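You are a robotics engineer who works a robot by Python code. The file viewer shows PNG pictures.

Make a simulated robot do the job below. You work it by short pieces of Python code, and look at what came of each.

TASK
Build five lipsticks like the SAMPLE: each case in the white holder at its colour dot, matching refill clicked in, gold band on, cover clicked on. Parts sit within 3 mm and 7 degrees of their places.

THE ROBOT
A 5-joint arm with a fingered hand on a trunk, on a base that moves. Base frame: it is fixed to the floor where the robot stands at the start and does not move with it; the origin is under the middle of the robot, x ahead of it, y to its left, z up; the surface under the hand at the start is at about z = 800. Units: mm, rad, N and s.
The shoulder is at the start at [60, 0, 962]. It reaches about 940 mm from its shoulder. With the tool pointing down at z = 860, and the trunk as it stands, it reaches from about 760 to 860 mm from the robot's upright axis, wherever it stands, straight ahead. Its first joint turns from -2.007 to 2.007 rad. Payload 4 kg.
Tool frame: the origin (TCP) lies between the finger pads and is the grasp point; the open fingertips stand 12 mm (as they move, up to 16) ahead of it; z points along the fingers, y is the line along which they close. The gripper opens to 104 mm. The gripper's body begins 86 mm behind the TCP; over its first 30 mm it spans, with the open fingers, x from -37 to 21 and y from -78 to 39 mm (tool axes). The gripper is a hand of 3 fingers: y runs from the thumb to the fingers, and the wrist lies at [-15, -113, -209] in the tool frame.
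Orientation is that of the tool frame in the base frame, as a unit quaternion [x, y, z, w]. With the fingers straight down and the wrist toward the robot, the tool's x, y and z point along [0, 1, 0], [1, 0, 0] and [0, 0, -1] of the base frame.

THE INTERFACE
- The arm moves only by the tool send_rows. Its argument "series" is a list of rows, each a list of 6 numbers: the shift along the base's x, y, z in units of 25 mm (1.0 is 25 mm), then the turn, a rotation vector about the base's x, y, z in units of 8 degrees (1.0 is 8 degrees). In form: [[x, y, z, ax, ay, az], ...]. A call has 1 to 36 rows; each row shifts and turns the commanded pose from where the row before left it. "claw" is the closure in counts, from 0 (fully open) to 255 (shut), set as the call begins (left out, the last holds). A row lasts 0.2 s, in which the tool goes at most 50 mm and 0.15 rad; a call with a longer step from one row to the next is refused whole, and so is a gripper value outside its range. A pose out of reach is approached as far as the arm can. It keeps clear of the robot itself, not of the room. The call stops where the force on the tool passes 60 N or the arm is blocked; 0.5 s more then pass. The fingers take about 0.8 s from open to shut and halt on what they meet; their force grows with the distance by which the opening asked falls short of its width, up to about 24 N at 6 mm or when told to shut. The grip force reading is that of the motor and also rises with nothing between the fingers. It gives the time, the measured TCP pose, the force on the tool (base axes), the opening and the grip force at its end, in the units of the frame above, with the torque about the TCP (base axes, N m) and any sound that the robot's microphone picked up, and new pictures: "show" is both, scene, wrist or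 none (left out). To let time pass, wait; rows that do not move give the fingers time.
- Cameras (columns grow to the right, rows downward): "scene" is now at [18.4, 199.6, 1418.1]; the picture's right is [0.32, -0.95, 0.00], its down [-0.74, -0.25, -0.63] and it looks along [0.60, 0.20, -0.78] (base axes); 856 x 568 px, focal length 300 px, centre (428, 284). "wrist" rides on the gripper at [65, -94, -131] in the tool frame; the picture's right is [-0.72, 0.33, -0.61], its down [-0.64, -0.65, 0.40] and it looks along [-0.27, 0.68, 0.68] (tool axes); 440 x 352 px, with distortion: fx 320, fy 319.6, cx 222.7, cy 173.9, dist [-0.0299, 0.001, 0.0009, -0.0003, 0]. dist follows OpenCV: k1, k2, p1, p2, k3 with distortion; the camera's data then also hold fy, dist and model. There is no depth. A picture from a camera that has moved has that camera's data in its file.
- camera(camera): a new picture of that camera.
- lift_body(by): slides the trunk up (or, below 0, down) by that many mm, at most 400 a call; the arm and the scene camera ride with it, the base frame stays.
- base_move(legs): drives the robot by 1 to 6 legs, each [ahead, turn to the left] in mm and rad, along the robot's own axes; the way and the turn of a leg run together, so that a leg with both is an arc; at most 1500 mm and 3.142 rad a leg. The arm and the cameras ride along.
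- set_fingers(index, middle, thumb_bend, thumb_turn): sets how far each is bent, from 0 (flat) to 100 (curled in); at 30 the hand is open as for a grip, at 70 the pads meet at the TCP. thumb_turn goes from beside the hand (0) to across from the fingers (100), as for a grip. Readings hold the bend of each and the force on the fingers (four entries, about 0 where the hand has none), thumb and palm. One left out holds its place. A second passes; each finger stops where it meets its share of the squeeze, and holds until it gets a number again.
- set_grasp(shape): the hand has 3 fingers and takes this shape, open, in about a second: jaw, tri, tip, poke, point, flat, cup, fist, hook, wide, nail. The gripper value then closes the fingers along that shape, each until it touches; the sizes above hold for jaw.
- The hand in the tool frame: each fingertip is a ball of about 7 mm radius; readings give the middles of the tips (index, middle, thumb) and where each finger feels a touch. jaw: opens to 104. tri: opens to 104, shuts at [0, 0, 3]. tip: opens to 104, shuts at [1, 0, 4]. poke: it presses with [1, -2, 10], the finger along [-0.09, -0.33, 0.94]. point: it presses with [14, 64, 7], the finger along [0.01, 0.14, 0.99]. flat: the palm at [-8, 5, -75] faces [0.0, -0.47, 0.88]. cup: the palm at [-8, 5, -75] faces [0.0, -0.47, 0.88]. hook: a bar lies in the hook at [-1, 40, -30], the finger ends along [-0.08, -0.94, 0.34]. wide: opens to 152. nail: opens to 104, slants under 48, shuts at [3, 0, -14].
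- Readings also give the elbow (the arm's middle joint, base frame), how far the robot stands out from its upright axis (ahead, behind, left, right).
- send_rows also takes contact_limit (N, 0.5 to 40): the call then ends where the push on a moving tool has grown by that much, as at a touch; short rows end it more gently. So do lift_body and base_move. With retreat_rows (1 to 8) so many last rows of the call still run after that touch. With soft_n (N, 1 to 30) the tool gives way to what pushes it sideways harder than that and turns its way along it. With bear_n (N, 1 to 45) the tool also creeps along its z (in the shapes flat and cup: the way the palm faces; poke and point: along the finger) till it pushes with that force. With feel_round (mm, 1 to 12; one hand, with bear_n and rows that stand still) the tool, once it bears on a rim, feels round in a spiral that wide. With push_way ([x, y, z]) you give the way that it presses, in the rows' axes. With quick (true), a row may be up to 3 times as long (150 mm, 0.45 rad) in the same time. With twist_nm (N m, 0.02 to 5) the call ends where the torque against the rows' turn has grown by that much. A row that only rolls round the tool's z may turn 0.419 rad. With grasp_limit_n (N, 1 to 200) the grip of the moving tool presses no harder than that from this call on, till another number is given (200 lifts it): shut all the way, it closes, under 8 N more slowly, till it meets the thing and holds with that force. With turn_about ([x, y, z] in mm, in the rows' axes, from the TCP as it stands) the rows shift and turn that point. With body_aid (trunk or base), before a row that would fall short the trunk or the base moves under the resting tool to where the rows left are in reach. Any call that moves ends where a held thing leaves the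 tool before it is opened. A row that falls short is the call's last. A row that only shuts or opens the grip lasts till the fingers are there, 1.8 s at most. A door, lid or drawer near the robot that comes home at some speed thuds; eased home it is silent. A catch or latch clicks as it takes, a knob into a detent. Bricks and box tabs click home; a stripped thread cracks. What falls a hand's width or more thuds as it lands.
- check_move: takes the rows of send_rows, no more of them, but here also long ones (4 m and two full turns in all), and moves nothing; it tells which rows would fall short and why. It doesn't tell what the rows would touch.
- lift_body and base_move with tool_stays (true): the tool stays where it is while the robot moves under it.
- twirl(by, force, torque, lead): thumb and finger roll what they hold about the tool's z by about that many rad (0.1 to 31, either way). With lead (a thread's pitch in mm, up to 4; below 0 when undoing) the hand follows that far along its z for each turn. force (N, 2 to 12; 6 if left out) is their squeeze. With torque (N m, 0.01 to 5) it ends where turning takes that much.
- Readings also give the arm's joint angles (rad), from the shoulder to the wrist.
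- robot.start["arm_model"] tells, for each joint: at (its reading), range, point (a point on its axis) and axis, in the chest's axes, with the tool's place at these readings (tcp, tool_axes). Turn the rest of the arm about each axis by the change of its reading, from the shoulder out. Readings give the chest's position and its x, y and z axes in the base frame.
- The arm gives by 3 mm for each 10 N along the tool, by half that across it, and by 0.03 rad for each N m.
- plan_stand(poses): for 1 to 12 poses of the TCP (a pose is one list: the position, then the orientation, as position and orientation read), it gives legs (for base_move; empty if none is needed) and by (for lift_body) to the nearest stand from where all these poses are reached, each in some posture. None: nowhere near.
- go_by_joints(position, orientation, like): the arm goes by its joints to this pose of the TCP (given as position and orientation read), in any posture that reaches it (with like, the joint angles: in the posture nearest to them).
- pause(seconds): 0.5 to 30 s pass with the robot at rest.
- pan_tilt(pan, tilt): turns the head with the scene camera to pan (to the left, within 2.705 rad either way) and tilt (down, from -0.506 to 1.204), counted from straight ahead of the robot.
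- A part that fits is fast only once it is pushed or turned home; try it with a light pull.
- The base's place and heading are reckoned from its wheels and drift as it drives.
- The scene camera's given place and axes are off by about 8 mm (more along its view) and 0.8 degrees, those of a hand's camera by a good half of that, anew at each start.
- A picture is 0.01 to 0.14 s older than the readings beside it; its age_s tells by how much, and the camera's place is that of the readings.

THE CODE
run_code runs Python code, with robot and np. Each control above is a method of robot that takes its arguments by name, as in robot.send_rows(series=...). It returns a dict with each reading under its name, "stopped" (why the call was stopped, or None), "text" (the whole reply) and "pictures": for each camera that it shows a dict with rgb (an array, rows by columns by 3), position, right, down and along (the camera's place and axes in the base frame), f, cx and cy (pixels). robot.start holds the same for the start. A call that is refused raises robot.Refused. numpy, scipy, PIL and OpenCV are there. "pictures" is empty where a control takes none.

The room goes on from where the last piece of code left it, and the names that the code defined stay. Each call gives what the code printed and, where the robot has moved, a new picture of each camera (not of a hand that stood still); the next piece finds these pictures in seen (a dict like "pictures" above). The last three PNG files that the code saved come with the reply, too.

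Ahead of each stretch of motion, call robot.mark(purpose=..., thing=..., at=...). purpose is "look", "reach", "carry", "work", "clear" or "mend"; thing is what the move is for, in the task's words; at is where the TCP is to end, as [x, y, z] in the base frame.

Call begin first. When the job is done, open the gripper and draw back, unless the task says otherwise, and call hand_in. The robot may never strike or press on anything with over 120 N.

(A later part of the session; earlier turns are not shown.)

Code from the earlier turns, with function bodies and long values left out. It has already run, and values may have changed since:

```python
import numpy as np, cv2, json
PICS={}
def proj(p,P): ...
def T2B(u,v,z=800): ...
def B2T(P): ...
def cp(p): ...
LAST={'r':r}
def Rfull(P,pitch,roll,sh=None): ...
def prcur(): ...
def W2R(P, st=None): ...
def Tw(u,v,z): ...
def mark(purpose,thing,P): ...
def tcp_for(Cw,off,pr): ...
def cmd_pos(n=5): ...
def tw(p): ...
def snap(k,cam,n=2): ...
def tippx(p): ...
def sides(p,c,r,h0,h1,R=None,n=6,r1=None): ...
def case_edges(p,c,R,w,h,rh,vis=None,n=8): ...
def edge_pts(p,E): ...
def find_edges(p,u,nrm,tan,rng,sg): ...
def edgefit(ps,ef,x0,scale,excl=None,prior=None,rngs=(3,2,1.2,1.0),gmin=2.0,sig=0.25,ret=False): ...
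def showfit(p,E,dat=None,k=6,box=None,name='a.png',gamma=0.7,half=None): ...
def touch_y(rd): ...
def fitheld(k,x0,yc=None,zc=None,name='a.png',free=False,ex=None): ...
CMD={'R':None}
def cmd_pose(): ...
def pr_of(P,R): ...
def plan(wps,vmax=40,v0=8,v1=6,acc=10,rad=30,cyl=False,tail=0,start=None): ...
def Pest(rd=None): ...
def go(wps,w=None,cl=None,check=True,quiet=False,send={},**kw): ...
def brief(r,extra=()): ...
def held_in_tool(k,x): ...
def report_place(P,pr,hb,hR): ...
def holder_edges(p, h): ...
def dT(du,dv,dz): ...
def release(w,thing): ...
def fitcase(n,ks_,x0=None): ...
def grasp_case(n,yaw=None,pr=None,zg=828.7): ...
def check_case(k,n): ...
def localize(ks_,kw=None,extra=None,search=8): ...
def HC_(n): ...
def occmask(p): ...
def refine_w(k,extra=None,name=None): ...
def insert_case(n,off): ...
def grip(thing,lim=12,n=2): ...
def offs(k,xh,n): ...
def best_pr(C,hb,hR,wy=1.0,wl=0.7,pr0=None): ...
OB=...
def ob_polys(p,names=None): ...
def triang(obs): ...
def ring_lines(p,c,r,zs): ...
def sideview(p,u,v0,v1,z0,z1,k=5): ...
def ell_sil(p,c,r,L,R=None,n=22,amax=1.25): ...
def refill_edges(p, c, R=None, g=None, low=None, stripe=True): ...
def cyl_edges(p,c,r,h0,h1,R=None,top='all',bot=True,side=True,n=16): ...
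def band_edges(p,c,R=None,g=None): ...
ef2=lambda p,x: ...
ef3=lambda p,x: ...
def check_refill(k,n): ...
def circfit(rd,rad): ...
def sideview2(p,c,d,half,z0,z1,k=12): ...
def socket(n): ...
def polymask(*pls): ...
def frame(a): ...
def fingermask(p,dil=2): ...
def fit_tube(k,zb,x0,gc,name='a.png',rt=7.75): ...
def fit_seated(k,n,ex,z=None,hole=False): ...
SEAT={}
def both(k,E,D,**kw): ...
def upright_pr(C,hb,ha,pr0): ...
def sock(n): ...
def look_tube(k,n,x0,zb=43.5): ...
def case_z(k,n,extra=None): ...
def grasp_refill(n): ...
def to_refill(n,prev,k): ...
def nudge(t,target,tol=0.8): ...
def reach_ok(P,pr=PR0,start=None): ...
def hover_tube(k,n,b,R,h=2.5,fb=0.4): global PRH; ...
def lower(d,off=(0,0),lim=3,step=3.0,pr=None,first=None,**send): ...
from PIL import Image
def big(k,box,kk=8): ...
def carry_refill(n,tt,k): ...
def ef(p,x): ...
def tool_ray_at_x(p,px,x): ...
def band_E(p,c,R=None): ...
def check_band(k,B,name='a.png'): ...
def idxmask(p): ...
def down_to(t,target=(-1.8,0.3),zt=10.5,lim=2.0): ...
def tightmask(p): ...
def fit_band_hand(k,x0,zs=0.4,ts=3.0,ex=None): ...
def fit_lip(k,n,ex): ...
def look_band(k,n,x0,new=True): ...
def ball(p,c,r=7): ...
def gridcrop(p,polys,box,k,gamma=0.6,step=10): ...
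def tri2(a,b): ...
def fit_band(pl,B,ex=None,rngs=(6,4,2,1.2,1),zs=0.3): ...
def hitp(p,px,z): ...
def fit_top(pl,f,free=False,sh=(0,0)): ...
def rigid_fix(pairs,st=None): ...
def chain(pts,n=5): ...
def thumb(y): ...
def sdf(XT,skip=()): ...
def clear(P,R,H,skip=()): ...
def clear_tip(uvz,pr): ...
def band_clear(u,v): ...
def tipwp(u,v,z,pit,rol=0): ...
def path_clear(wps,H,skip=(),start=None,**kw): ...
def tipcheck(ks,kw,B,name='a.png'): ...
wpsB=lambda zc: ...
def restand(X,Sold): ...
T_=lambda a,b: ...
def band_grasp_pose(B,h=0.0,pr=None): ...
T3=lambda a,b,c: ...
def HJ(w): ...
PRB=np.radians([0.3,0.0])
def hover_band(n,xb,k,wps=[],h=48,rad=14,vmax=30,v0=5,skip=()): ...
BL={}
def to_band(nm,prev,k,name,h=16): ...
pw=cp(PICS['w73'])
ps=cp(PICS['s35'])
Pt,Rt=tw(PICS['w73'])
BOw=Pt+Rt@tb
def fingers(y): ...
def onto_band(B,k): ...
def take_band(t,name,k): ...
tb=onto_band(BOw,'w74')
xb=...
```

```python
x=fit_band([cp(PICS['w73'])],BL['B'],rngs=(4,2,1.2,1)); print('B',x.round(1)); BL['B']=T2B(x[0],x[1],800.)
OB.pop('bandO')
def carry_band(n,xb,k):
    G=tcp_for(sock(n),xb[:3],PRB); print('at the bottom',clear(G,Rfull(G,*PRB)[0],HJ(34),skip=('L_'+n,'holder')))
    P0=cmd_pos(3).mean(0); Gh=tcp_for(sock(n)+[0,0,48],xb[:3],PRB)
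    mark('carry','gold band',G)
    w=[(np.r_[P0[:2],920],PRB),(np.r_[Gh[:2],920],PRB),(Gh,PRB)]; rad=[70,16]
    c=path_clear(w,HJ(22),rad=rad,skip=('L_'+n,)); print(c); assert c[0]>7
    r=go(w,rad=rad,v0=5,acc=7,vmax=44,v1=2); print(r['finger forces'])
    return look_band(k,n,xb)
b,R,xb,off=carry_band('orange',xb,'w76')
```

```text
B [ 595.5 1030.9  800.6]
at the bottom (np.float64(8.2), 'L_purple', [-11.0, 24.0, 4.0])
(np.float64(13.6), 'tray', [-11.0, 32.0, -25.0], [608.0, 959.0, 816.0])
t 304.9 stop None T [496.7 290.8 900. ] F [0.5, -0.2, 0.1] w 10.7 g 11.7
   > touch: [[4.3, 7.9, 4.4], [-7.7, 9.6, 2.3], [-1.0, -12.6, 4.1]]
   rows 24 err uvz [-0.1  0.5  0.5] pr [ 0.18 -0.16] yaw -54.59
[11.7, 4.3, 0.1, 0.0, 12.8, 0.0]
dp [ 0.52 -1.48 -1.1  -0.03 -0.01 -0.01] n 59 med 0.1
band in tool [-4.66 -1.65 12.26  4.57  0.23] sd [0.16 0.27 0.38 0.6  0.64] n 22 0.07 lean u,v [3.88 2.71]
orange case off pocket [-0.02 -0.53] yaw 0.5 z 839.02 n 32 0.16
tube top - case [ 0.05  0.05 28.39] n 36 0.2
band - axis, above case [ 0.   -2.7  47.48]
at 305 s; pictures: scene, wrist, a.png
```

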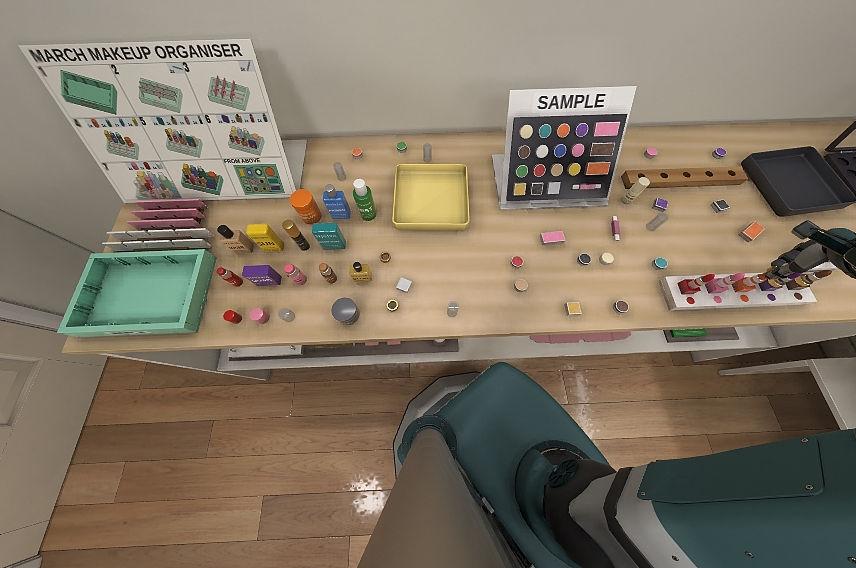

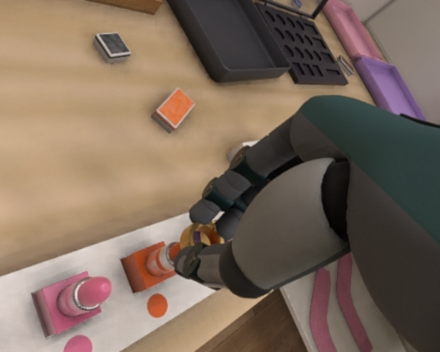

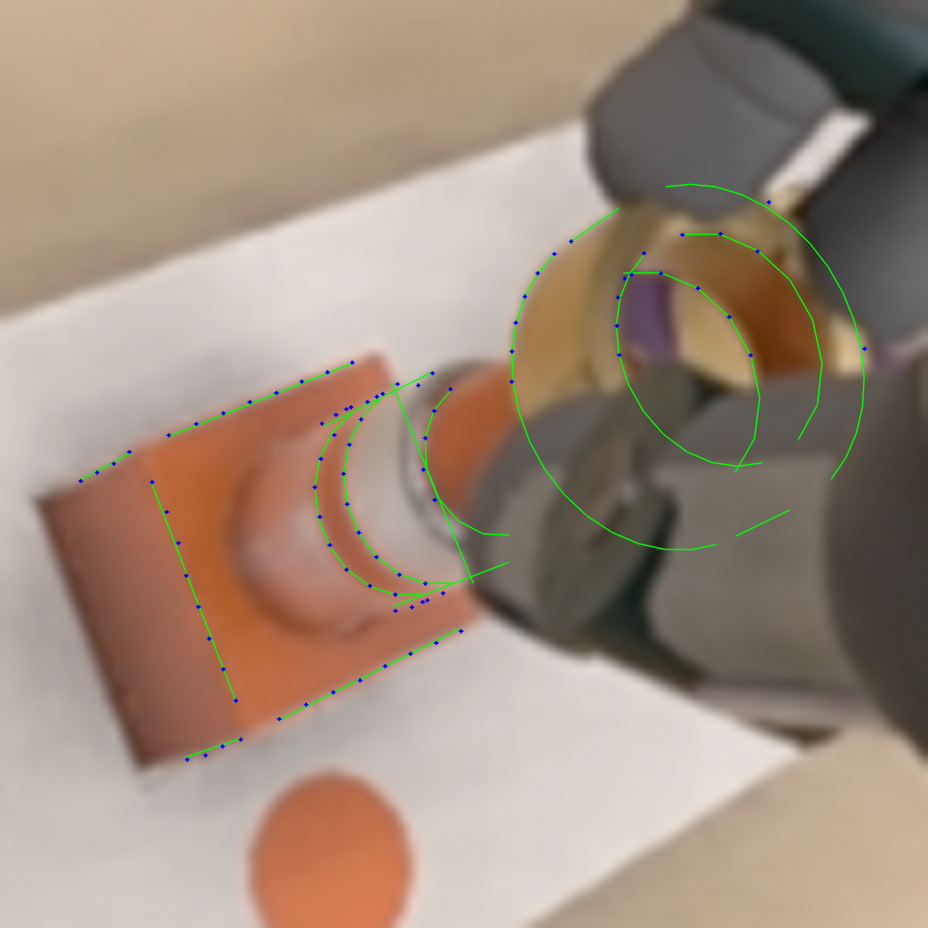

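```python
def settle(k,n,b,R,h,gain=0.7,skip=()):
    """move so that held point b lies h above the case top of n, axis R upright"""
    Pt,Rt=tw(PICS[k]); hb=(b-Pt)@Rt; ha=R[:,2]@Rt; C0=cmd_pos(4).mean(0); bias=W2R(Pt)-C0
    pr=upright_pr(sock(n),hb,ha,prcur()); pr0=pr_of(*cmd_pose()); prn=pr0+gain*(pr-prcur())
    G=tcp_for(sock(n)+[0,0,h-0.2],hb,prn)-bias; dz=C0[2]-G[2]
    print('pr',np.degrees(prn).round(2),'bias',B2T(bias).round(2))
    return [(G+[0,0,dz*0.72],prn),(G,prn)]
w=settle('w76','orange',b,R,30.5)
Gb=w[-1][0]-[0,0,30.5]; print(clear(Gb,Rfull(Gb,*w[-1][1])[0],HJ(34),skip=('L_orange','holder')))
```

```text
pr [0.5  5.33] bias [ 0.25 -1.18 -1.17]
(np.float64(6.2), 'L_purple', [-11.0, 36.0, -30.0])
at 305 s; pictures: scene, wrist
```

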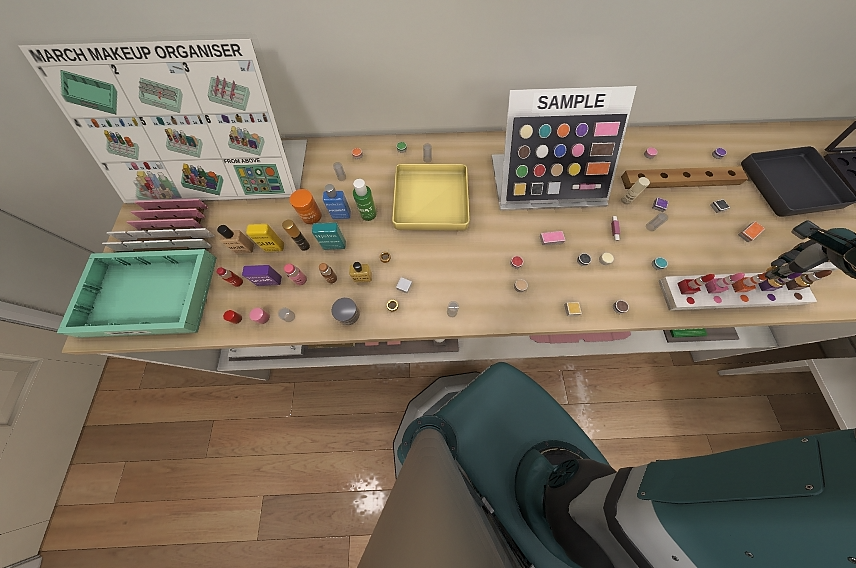

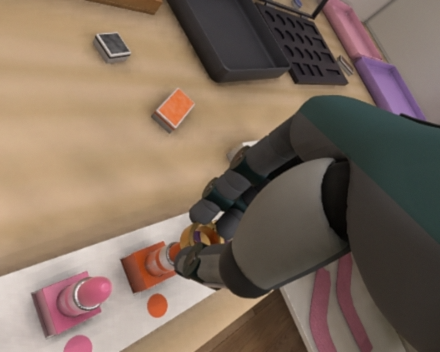

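```python
w=settle('w76','orange',b,R,30.5,gain=0.5)
Gb=w[-1][0]-[0,0,30.5]; print(clear(Gb,Rfull(Gb,*w[-1][1])[0],HJ(32),skip=('L_orange','holder')))
r=go(w,rad=4,v0=4,vmax=8,v1=2,acc=2)
b,R,xb,off=look_band('w77','orange',xb)
```

```text
pr [0.44 3.79] bias [ 0.25 -1.18 -1.17]
(np.float64(7.7), 'L_purple', [-11.0, 36.0, -30.0])
t 306.5 stop None T [495.6 291.5 882.4] F [0.1, -0.3, -0.1] w 10.7 g 12.2
   > touch: [[4.6, 7.9, 5.0], [-8.0, 9.2, 3.5], [0.1, -11.5, 4.0]]
   rows 7 err uvz [ 0.1 -1.3 -0.6] pr [0.82 3.67] yaw -58.04
dp [ 0.39 -0.53 -1.1  -0.01 -0.01  0.01] n 50 med 0.1
band in tool [-4.71 -1.65 12.15  4.92  0.41] sd [0.17 0.28 0.37 0.64 0.9 ] n 20 0.12 lean u,v [2.13 1.62]
orange case off pocket [ 0.06 -0.48] yaw 1.3 z 839.0 n 28 0.13
tube top - case [ 0.31 -0.38 28.4 ] n 10 0.08
band - axis, above case [-0.38 -0.52 30.12]
at 307 s; pictures: scene, wrist, a.png
```

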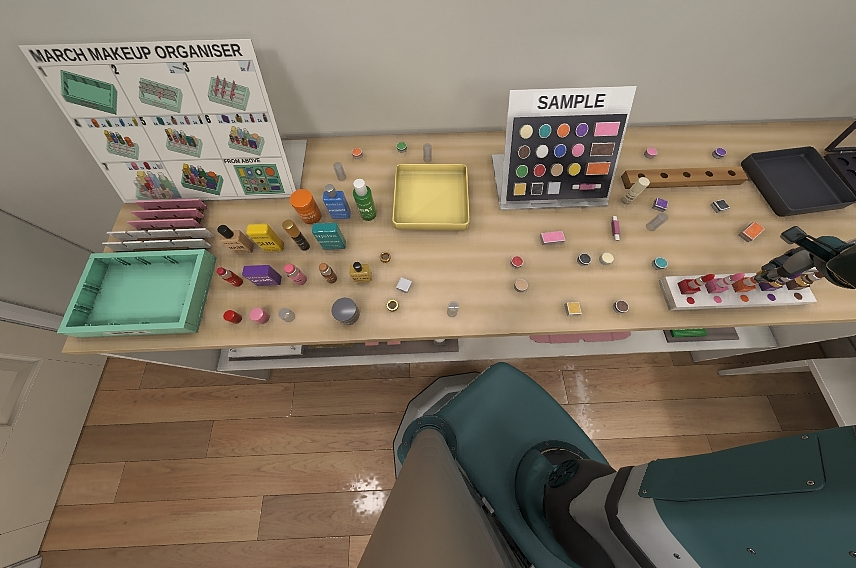

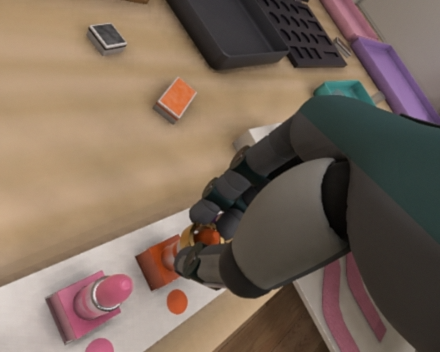

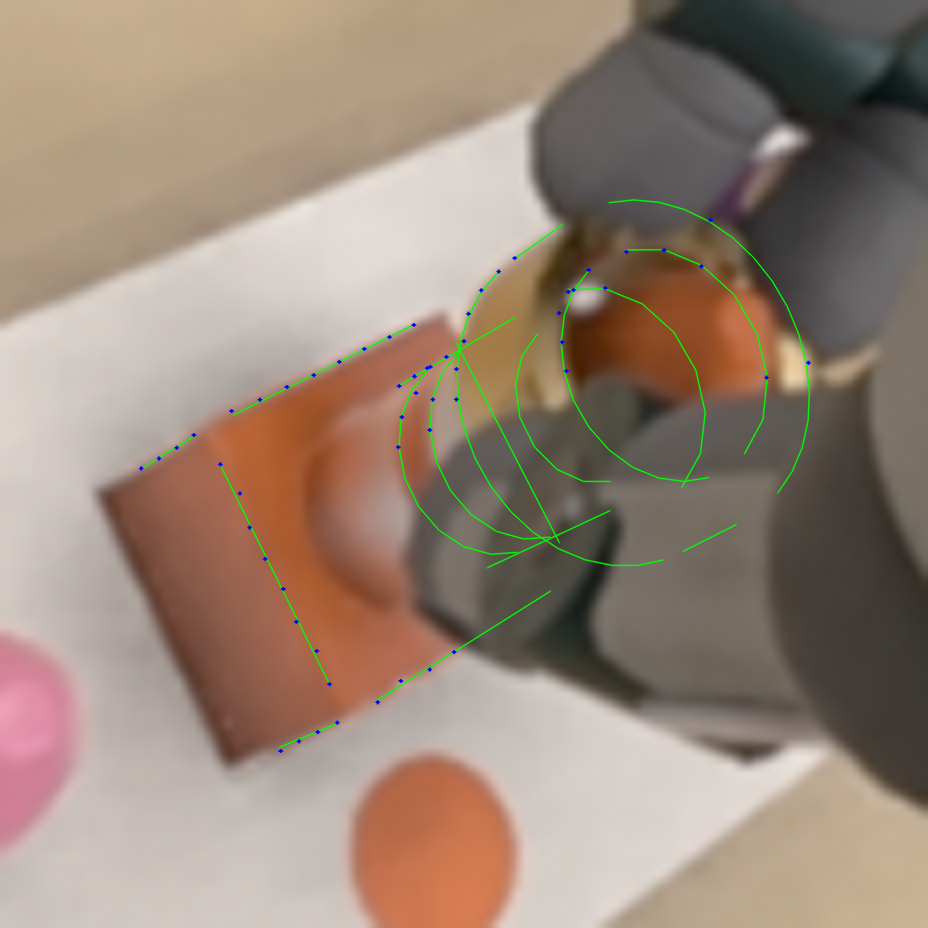

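```python
SO=SEAT['orange'].copy()
dz=lower(off[2]+1.5,off[:2]*0.8,lim=3,step=3.5,first=1.0)
b,R,xb2,off=look_band('w78','orange',xb); SEAT['orange']=SO
```

```text
t 309.6 stop stopped in row 12: the force on the tool changed by as much as was asked; the commanded pose now lies on the row's line, as far along as the tool got T [495.5 292.5 852.3] F [-0.3, 0.8, 0.2] w 10.8 g 12.3
   > touch: [[4.2, 7.9, 4.4], [-7.5, 9.8, 3.6], [-0.7, -12.3, 4.2]]
   > stopped in row 12: the force on the tool changed by as much as was asked; the commanded pose now lies on the row's line, as far along as the tool got
   rows 12 err uvz [-0.2 -0.8  1. ] pr [0.82 3.77] yaw -58.04
went down 29.6 fingers [12.3, 5.0, 0.0, 0.0, 13.6, 0.0]
dp [ 0.43 -1.09 -0.99 -0.01 -0.01  0.  ] n 43 med 0.11
band in tool [-3.95 -1.48 12.35 -0.03  3.71] sd [0.19 0.29 0.38 0.74 0.96] n 17 0.23 lean u,v [-0.33 -3.75]
orange case off pocket [-0.22 -0.36] yaw 1.0 z 838.93 n 8 0.11
tube top - case [ 0.15 -0.11 28.13] n 1 0.03
band - axis, above case [ 0.41  0.02 -0.08]
at 310 s; pictures: scene, wrist, a.png
```

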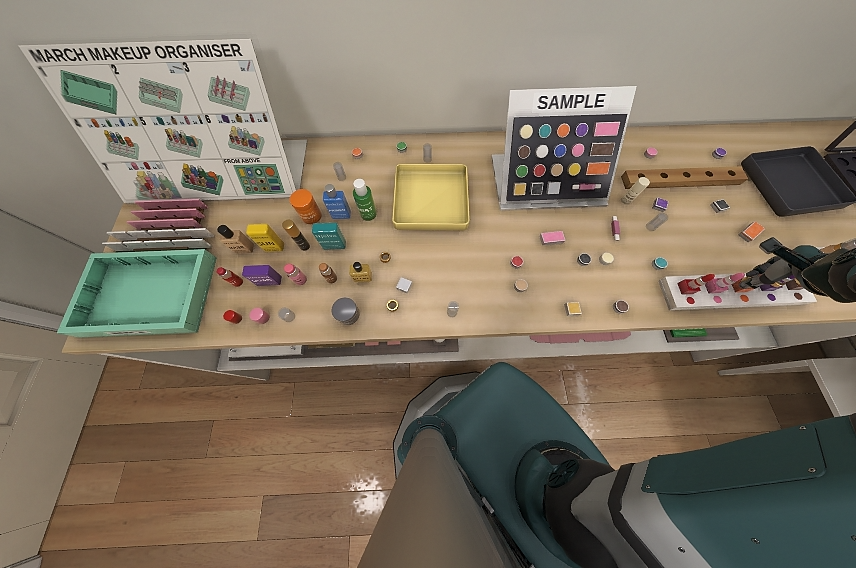

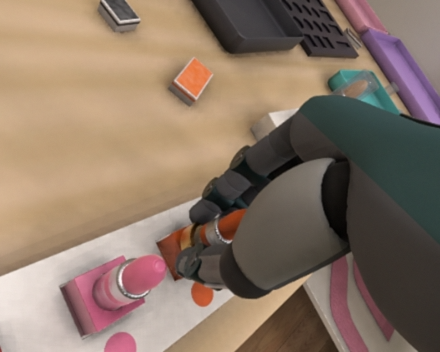

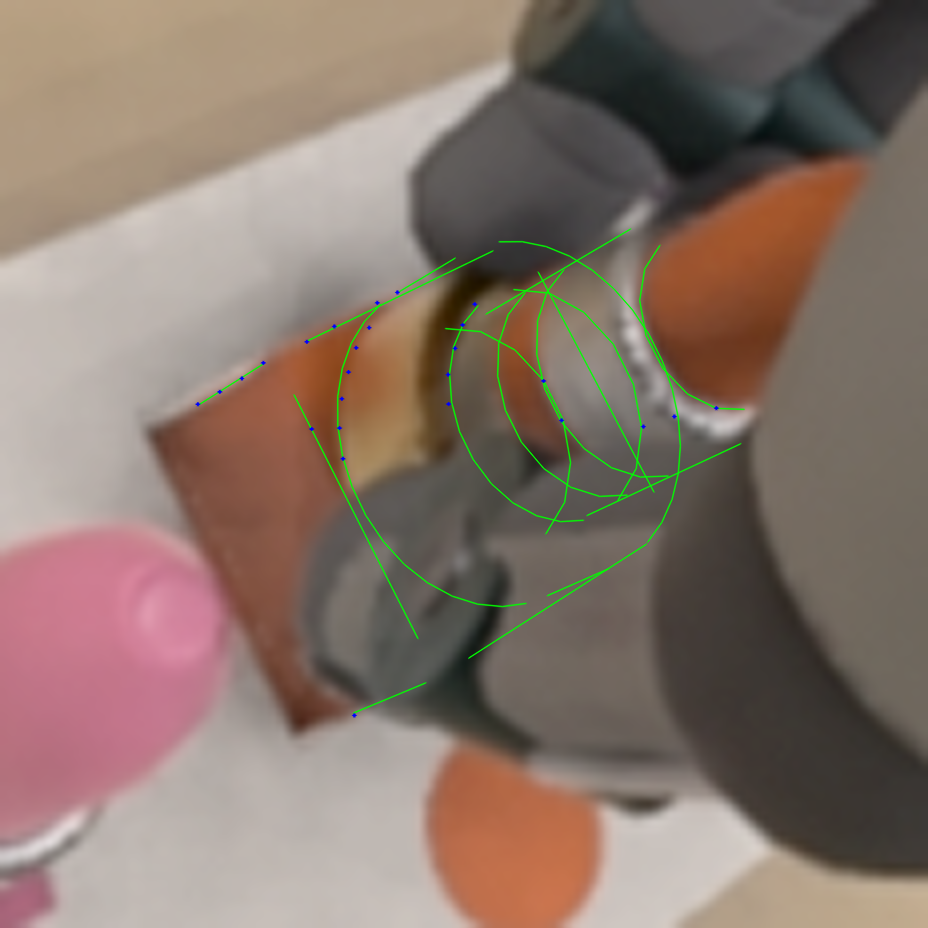

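```python
def to_band(nm,own,k,name,h=16):
    B=BL[nm]; G=band_grasp_pose(B,h)
    P0=cmd_pos(3).mean(0); up=np.r_[P0[:2],922]
    wps=[(up,None),(np.r_[G[:2],922],PRB),(G,PRB)]; rad=[20,70]
    Gb=band_grasp_pose(B); print('at the band',clear(Gb,Rfull(Gb,*PRB)[0],HJ(38),skip=('band'+nm,)))
    c=path_clear(wps,HJ(37),rad=rad,skip=('band'+nm,'holder','L_'+own)); print(c); assert c[0]>5
    release(33,'gold band')
    mark('reach',name,Gb)
    r=go(wps,w=37,rad=rad,v0=8,vmax=46,v1=3,acc=8)
    snap(k,'wrist',4); t=check_band(k,B); Pt,Rt=tw(PICS[k]); X=Pt+Rt@t; X[2]=800; BL[nm]=X; return t
tb=to_band('B','orange','w79','gold band by the nail polish')
```

```text
at the band (np.float64(27.7), 'silver', [0.0, -33.0, -14.0])
(np.float64(8.6), 'L_purple', [-11.0, 36.0, -25.0], [496.0, 293.0, 857.0])
t 310.9 stop None T [494.7 292.3 852.6] F [0.07, -0.2, 0.43] w 34.4 g 0.1 finger forces: [0.0, 0.1, 0.0, 0.0, 0.0, 0.1]
t 316.4 stop None T [ 595.5 1032.3  828.9] F [-0.5, -0.5, -0.2] w 37.4 g 0.1
   rows 25 err uvz [ 1.4 -0.   0.9] pr [-0.    0.14] yaw 31.11
band [0.23 0.68 0.32] n 51 0.16 bottom in tool [-0.82 -0.07 28.42]
at 316 s; pictures: scene, wrist, a.png
```

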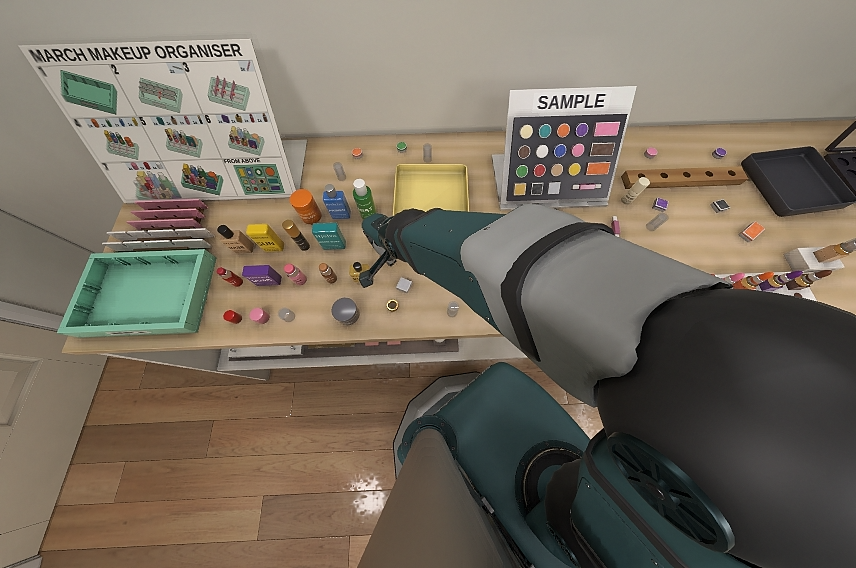

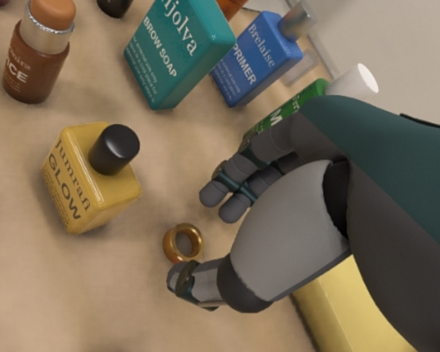

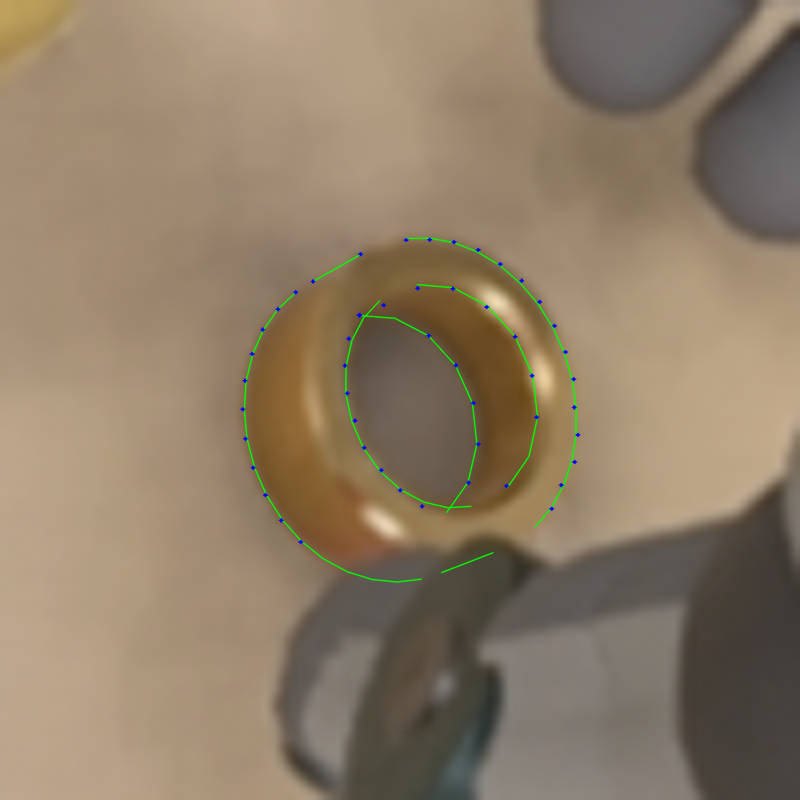

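```python
tb=onto_band(BL['B'],'w80')
assert abs(tb[0]+2)<2.0 and abs(tb[1])<3 and tb[2]<13.0
xb=take_band(tb,'gold band by the nail polish','w81')
OB.pop('bandB')
b,R,xb,off=carry_band('pink',xb,'w82')
```

```text
(np.float64(27.8), 'silver', [0.0, -33.0, -14.0])
t 317.8 stop None T [ 595.  1032.1  812.5] F [-0.7, 0.3, 0.9] w 37.2 g 0.1
   > touch: [-, -, [3.8, -30.5, 11.6]]
   rows 6 err uvz [ 1.6 -1.   1.1] pr [-0.    0.17] yaw 31.11
band [ 0.34 -0.7   0.42] n 53 0.21 bottom in tool [-1.59  0.48 11.82]
t 319.1 stop None T [ 594.9 1032.1  812.6] F [-0.08, -0.18, 1.06] w 17.3 g 11.9 finger forces: [4.6, 1.7, 0.1, 0.1, 5.8, 0.0] fingertips: [[5.3, 15.2, 3.7], [-10.8, 15.0, 3.6], [-0.1, -16.2, 3.6]]
   > touch: [[4.9, 10.6, 5.5], [-6.8, 10.0, 3.9], [0.2, -12.1, 3.6]]
[-0.4 -0.1] [0.06 0.06 0.1 ]
band in tool [-1.62 -0.79 11.91 -1.13 -1.78] sd [0.17 0.26 0.36 0.67 0.7 ] n 27 0.17 lean u,v [-0.93 -1.91]
at the bottom (np.float64(9.4), 'L_orange', [-11.0, 24.0, 4.0])
(np.float64(20.4), 'L_red', [0.0, -18.0, 4.0], [499.0, 387.0, 920.0])
t 324.5 stop None T [493.7 349.  899.4] F [-1.1, 0.5, 0.0] w 16.9 g 11.9
   > touch: [[4.6, 10.9, 3.4], [-7.2, 11.0, 2.5], [-1.7, -11.3, 3.6]]
   rows 25 err uvz [0.3 1.7 0.4] pr [-0.02  0.29] yaw -51.57
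[8.2, 4.1, 0.1, 0.0, 10.6, 0.1]
dp [ 0.2  -1.58 -1.49 -0.04 -0.    0.01] n 63 med 0.14
band in tool [-3.15  0.13 11.62  1.54  1.03] sd [0.16 0.27 0.37 0.54 0.56] n 28 0.14 lean u,v [1.85 0.09]
pink case off pocket [ 0.33 -0.73] yaw 0.7 z 838.98 n 30 0.14
tube top - case [-0.08 -0.05 28.38] n 35 0.3
band - axis, above case [-0.86 -0.84 46.99]
at 325 s; pictures: scene, wrist, b.png, a.png
```

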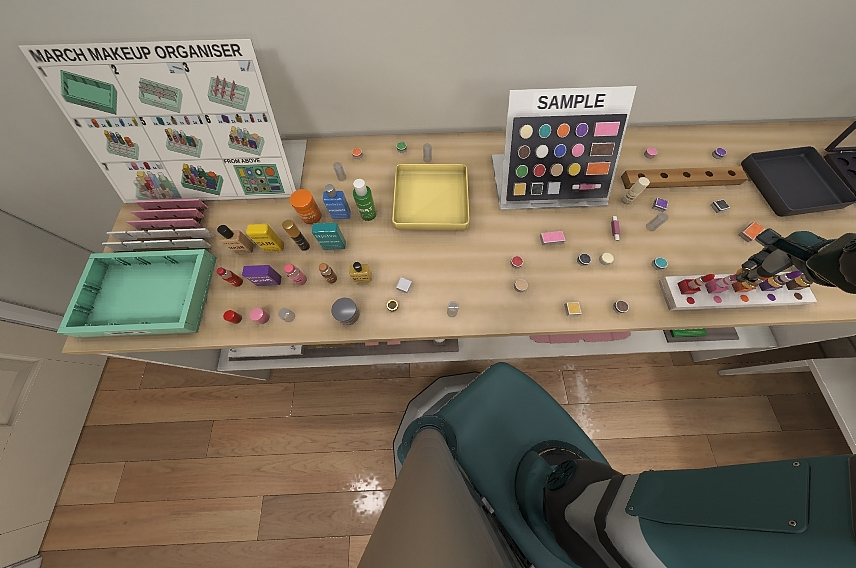

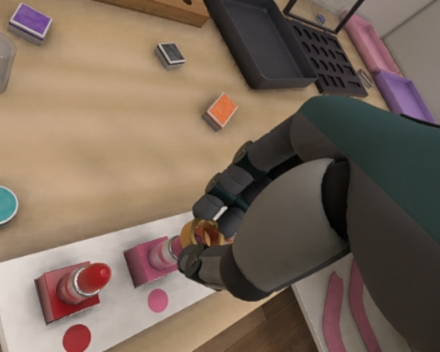

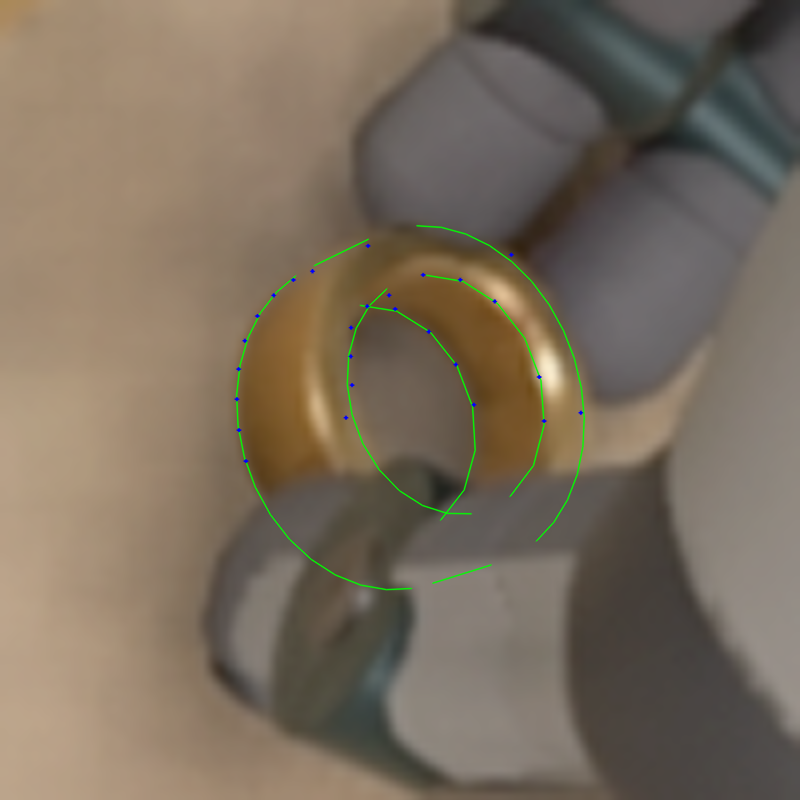

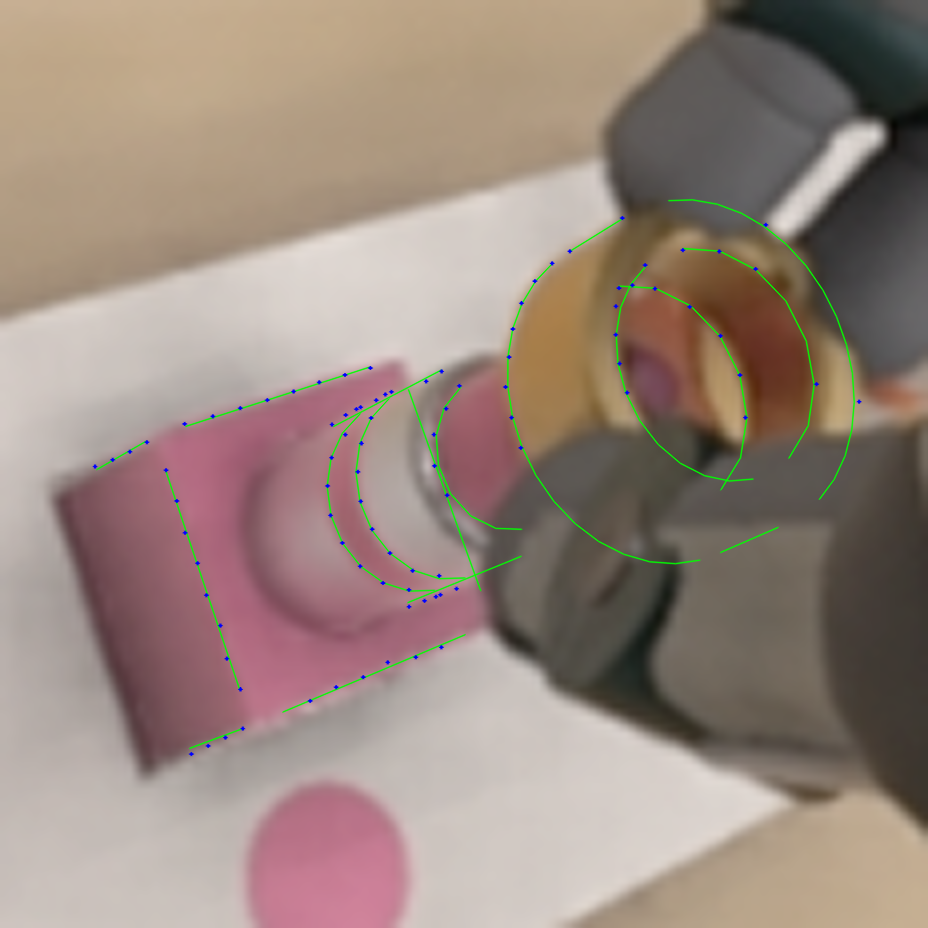

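```python
def finish_band(n,xb,off,k1,k2):
    e=B2T(Pest()-CMD['P'])[:2]
    dz=lower(off[2]-30.7,off[:2]-0.4*e,lim=2.5,step=4,first=3)
    b,R,xb,off=look_band(k1,n,xb); S=SEAT[n].copy()
    if np.hypot(*off[:2])>1.3: print('check first'); return xb,off
    dz=lower(off[2]+1.5,off[:2]*0.8,lim=3,step=3.5,first=1.0)
    b,R,xb2,off=look_band(k2,n,xb); SEAT[n]=S; return xb,off
xb,off=finish_band('pink',xb,off,'w83','w84')
```

```text
t 326.3 stop None T [494.5 349.6 882.7] F [0.2, 0.0, 0.9] w 16.7 g 11.8
   > touch: [[4.3, 9.1, 4.0], [-7.9, 9.8, 2.8], [-0.5, -10.8, 2.8]]
   rows 7 err uvz [-0.2  0.   0.2] pr [-0.04  0.36] yaw -51.57
went down 15.6 fingers [8.5, 3.8, 0.0, 0.1, 10.3, 0.0]
dp [ 0.46 -0.9  -1.02 -0.02 -0.01  0.03] n 62 med 0.11
band in tool [-2.71 -0.06 11.55  1.11  0.78] sd [0.17 0.28 0.37 0.62 0.7 ] n 23 0.15 lean u,v [ 1.28 -0.07]
pink case off pocket [ 0.32 -0.85] yaw 0.5 z 838.93 n 27 0.09
tube top - case [ 0.24 -0.22 28.3 ] n 10 0.12
band - axis, above case [ 0.4   0.98 30.86]
t 329.6 stop stopped in row 12: the force on the tool changed by as much as was asked; the commanded pose now lies on the row's line, as far along as the tool got T [494.9 348.  851.5] F [0.9, 0.2, 0.8] w 16.4 g 12.0
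   > touch: [[3.4, 10.5, 3.5], [-7.8, 9.5, 2.8], [-1.8, -9.9, 3.0]]
   > stopped in row 12: the force on the tool changed by as much as was asked; the commanded pose now lies on the row's line, as far along as the tool got
   rows 12 err uvz [ 0.7 -0.8  0.9] pr [-0.02  0.28] yaw -51.57
went down 31.6 fingers [7.7, 4.8, 0.1, 0.0, 10.7, 0.0]
dp [ 0.79 -0.79 -1.35 -0.02 -0.01  0.01] n 56 med 0.12
band in tool [-3.35  0.05 11.39  1.74 -1.62] sd [0.16 0.28 0.38 0.61 0.71] n 25 0.21 lean u,v [0.36 2.21]
pink case off pocket [ 0.96 -1.06] yaw 0.7 z 838.9 n 11 0.11
tube top - case [-0.67 -0.1  28.12] n 2 0.13
band - axis, above case [ 0.56 -1.31 -0.09]
at 330 s; pictures: scene, wrist, a.png
```

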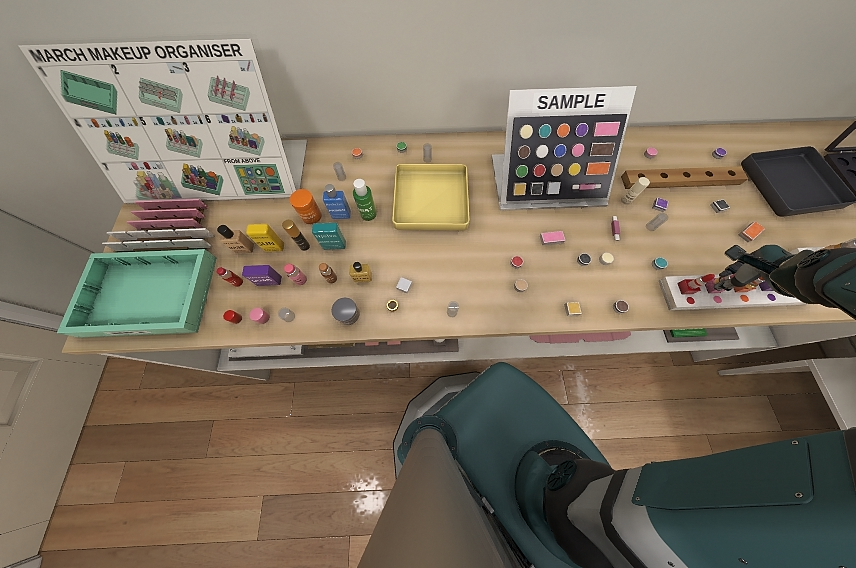

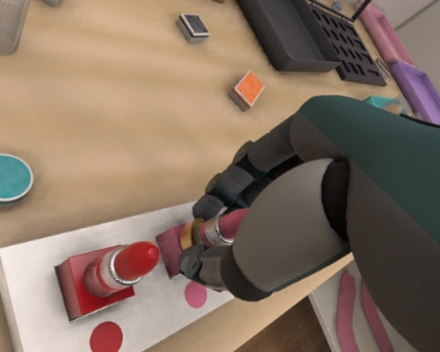

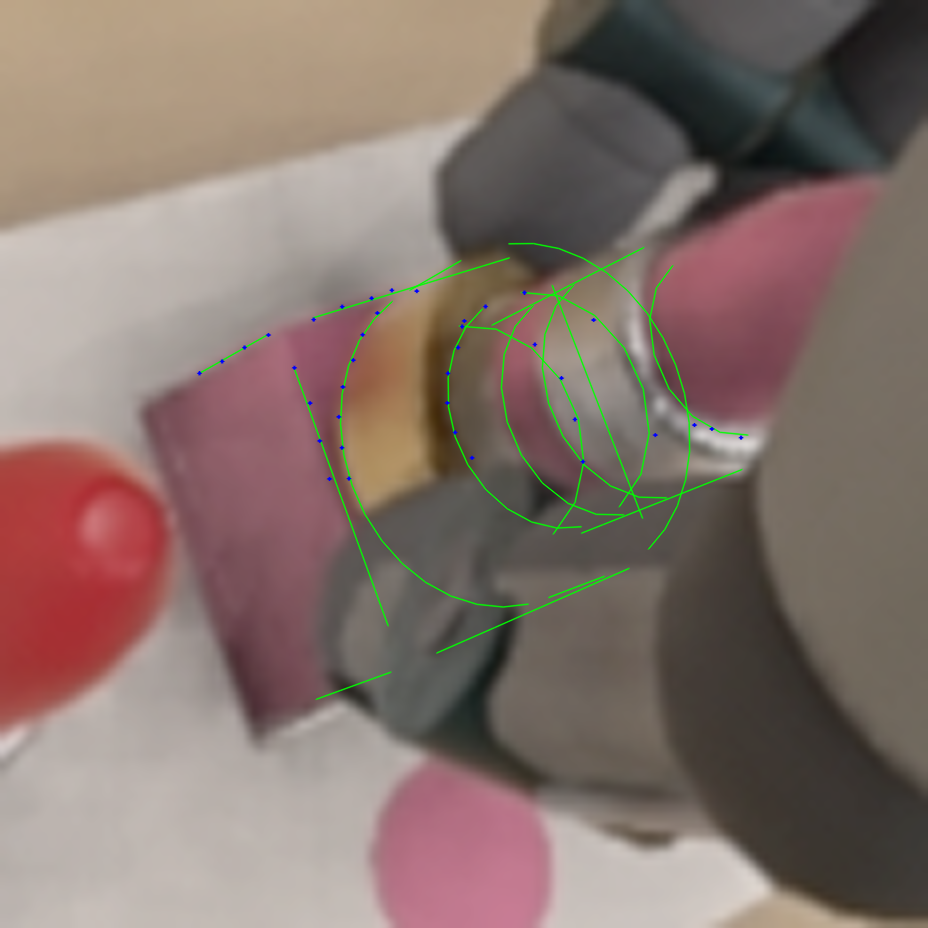

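```python
def to_band(nm,own,k,name,h=16,via=[]):
    B=BL[nm]; G=band_grasp_pose(B,h)
    P0=cmd_pos(3).mean(0); up=np.r_[P0[:2],922]
    wps=[(up,None)]+[(v,PRB) for v in via]+[(np.r_[G[:2],922],PRB),(G,PRB)]; rad=[20]+[200]*len(via)+[60]
    Gb=band_grasp_pose(B); print('at the band',clear(Gb,Rfull(Gb,*PRB)[0],HJ(38),skip=('band'+nm,)),reach_ok(Gb,PRB)[0])
    c=path_clear(wps,HJ(37),rad=rad,skip=('band'+nm,'holder','L_'+own)); print(c); assert c[0]>5
    rows=plan(wps,rad=rad,v0=8,vmax=46,v1=3,acc=8); ck=robot.check_move(series=rows)['text']; assert 'every row is in reach' in ck,ck
    release(33,'gold band')
    mark('reach',name,Gb)
    r=go(wps,w=37,rad=rad,v0=8,vmax=46,v1=3,acc=8)
    snap(k,'wrist',4); t=check_band(k,B); Pt,Rt=tw(PICS[k]); X=Pt+Rt@t; X[2]=800; BL[nm]=X; return t
tb=to_band('A','pink','w85','gold band by the jar',via=[Tw(575,740,922)])
```

```text
at the band (np.float64(12.4), 'silver', [-11.0, 26.0, 4.0]) False
(np.float64(11.8), 'L_orange', [-11.0, 34.0, -15.0], [494.0, 349.0, 856.0])
t 330.6 stop None T [494.  347.4 851.2] F [0.02, 0.07, 0.6] w 32.4 g 0.1 finger forces: [0.0, 0.1, 0.1, 0.1, 0.1, 0.0]
t 335.8 stop None T [ 479.8 1016.7  829. ] F [0.2, 0.7, -0.8] w 36.6 g 0.0
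   rows 24 err uvz [1. 2. 1.] pr [ 0.6  -0.21] yaw 37.84
band [1.75 0.34 0.42] n 43 0.18 bottom in tool [-3.64 -0.54 28.3 ]
at 336 s; pictures: scene, wrist, a.png
```

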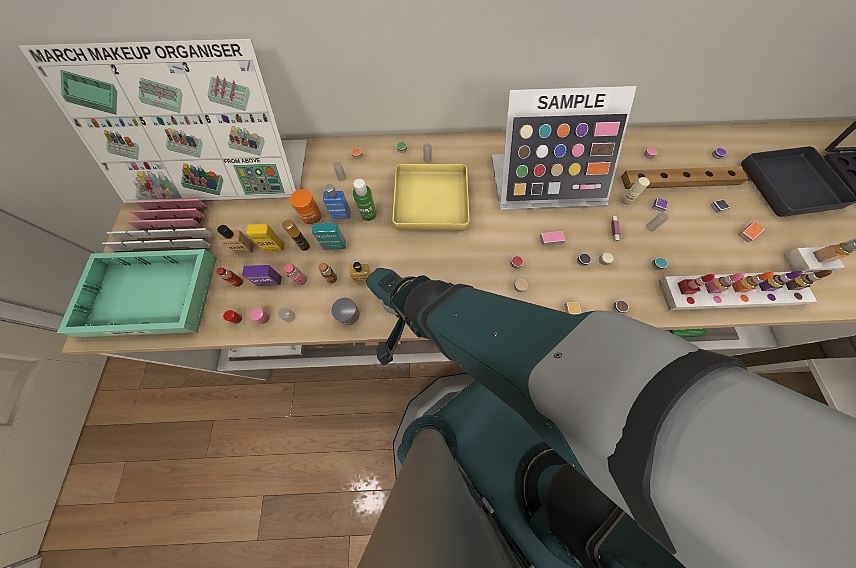

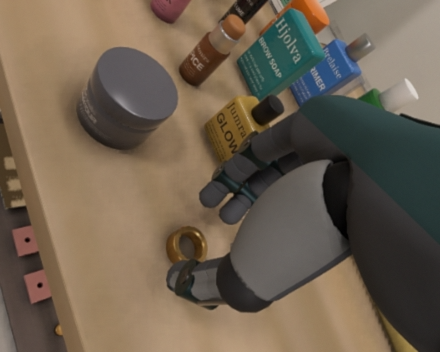

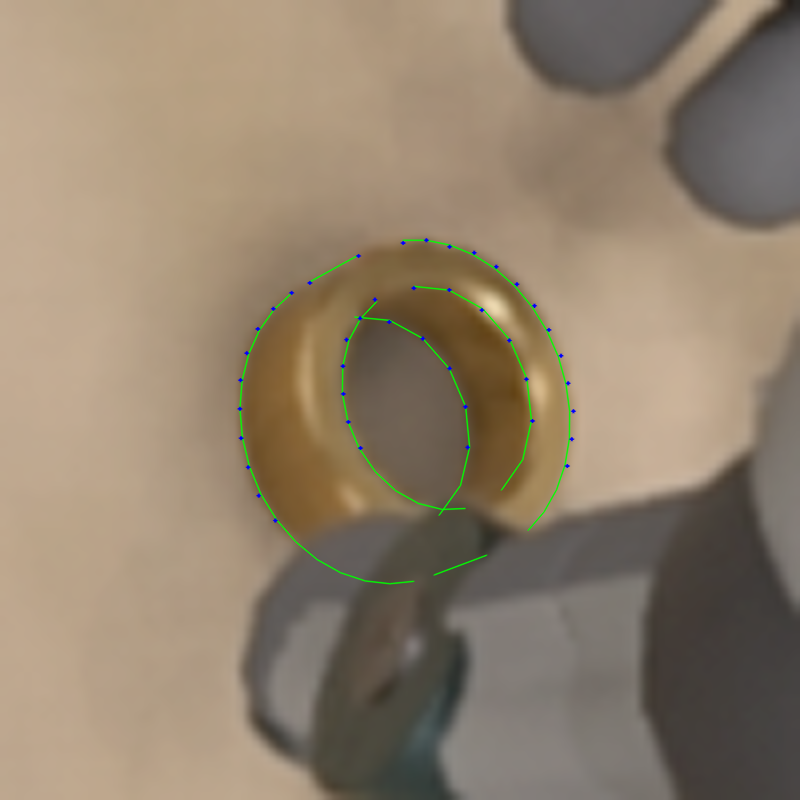

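```python
def onto_band(B,k):
    G=band_grasp_pose(B,0.1)-np.array([0.4,0.4,0.7])*(Pest()-CMD['P']); P0=cmd_pos(3).mean(0); dz=P0[2]-G[2]
    r=go([(G+[0,0,dz*0.55],PRB),(G,PRB)],rad=4,v0=3,vmax=4.5,v1=1.5,acc=1,send=dict(contact_limit=2.2))
    snap(k,'wrist',4); return check_band(k,B)
def carry_band(n,xb,k,via=[]):
    xe=xb[:3]+[-1.0,0.8,0]
    G=tcp_for(sock(n),xe,PRB); print('at the bottom',clear(G,Rfull(G,*PRB)[0],HJ(34),skip=('L_'+n,'holder')))
    P0=cmd_pos(3).mean(0); Gh=tcp_for(sock(n)+[0,0,49],xe,PRB)
    mark('carry','gold band',G)
    w=[(np.r_[P0[:2],920],PRB)]+[(v,PRB) for v in via]+[(np.r_[Gh[:2],920],PRB),(Gh,PRB)]; rad=[60]+[200]*len(via)+[16]
    c=path_clear(w,HJ(22),rad=rad,skip=('L_'+n,)); print(c); assert c[0]>7
    r=go(w,rad=rad,v0=5,acc=7,vmax=44,v1=2); print(r['finger forces'])
    return look_band(k,n,xb)
tb=onto_band(BL['A'],'w86')
assert abs(tb[0]+2)<2.0 and abs(tb[1])<3 and tb[2]<13.0
xb=take_band(tb,'gold band by the jar','w87')
OB.pop('bandA')
b,R,xb,off=carry_band('red',xb,'w88',via=[Tw(580,745,920)])
```

```text
t 337.8 stop stopped in row 6: the force on the tool changed by as much as was asked; the commanded pose now lies on the row's line, as far along as the tool got T [ 480.  1014.   812.6] F [0.5, -0.5, 1.0] w 36.9 g 0.2
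   > touch: [-, -, [4.5, -29.5, 12.5]]
   > stopped in row 6: the force on the tool changed by as much as was asked; the commanded pose now lies on the row's line, as far along as the tool got
   rows 6 err uvz [-0.1 -0.3  1.2] pr [ 0.38 -0.27] yaw 37.61
band [-1.04 -0.69  0.52] n 54 0.23 bottom in tool [-1.13 -0.1  11.85]
t 339.5 stop None T [ 480.1 1014.1  812.8] F [-0.11, -0.66, 1.4] w 15.8 g 11.0 finger forces: [7.1, 4.4, 0.0, 0.0, 10.5, 0.0] fingertips: [[6.2, 16.0, 4.4], [-10.9, 13.9, 3.6], [0.5, -15.4, 2.6]]
   > touch: [[2.8, 12.4, 4.4], [-8.1, 10.1, 4.0], [0.8, -10.4, 2.7]]
[-0.5  1.2] [-0.19 -0.13 -0.28]
band in tool [-1.28  0.83 11.9   0.08  0.86] sd [0.16 0.28 0.38 0.66 0.89] n 22 0.09 lean u,v [0.05 0.52]
at the bottom (np.float64(12.0), 'L_pink', [-11.0, 24.0, 4.0])
(np.float64(9.6), 'silver', [-11.0, 18.0, 4.0], [481.0, 1014.0, 816.0])
t 344.6 stop None T [491.9 406.3 900.8] F [-0.3, -0.2, 0.0] w 15.8 g 11.8
   > touch: [[4.2, 11.9, 3.7], [-8.6, 10.3, 3.2], [-0.3, -10.2, 2.9]]
   rows 23 err uvz [-0.2  0.7  0.8] pr [0.24 0.16] yaw -47.41
[6.3, 5.1, 0.0, 0.0, 10.2, 0.1]
dp [ 0.48 -0.89 -0.87 -0.01 -0.01 -0.01] n 53 med 0.12
band in tool [-1.43  0.73 11.73  1.04  0.4 ] sd [0.16 0.28 0.37 0.53 0.66] n 25 0.13 lean u,v [0.88 0.51]
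red case off pocket [ 0.49 -0.77] yaw -2.1 z 838.98 n 35 0.12
tube top - case [-0.02  0.45 28.14] n 34 0.18
band - axis, above case [-0.05  1.09 49.09]
at 345 s; pictures: scene, wrist, b.png, a.png
```

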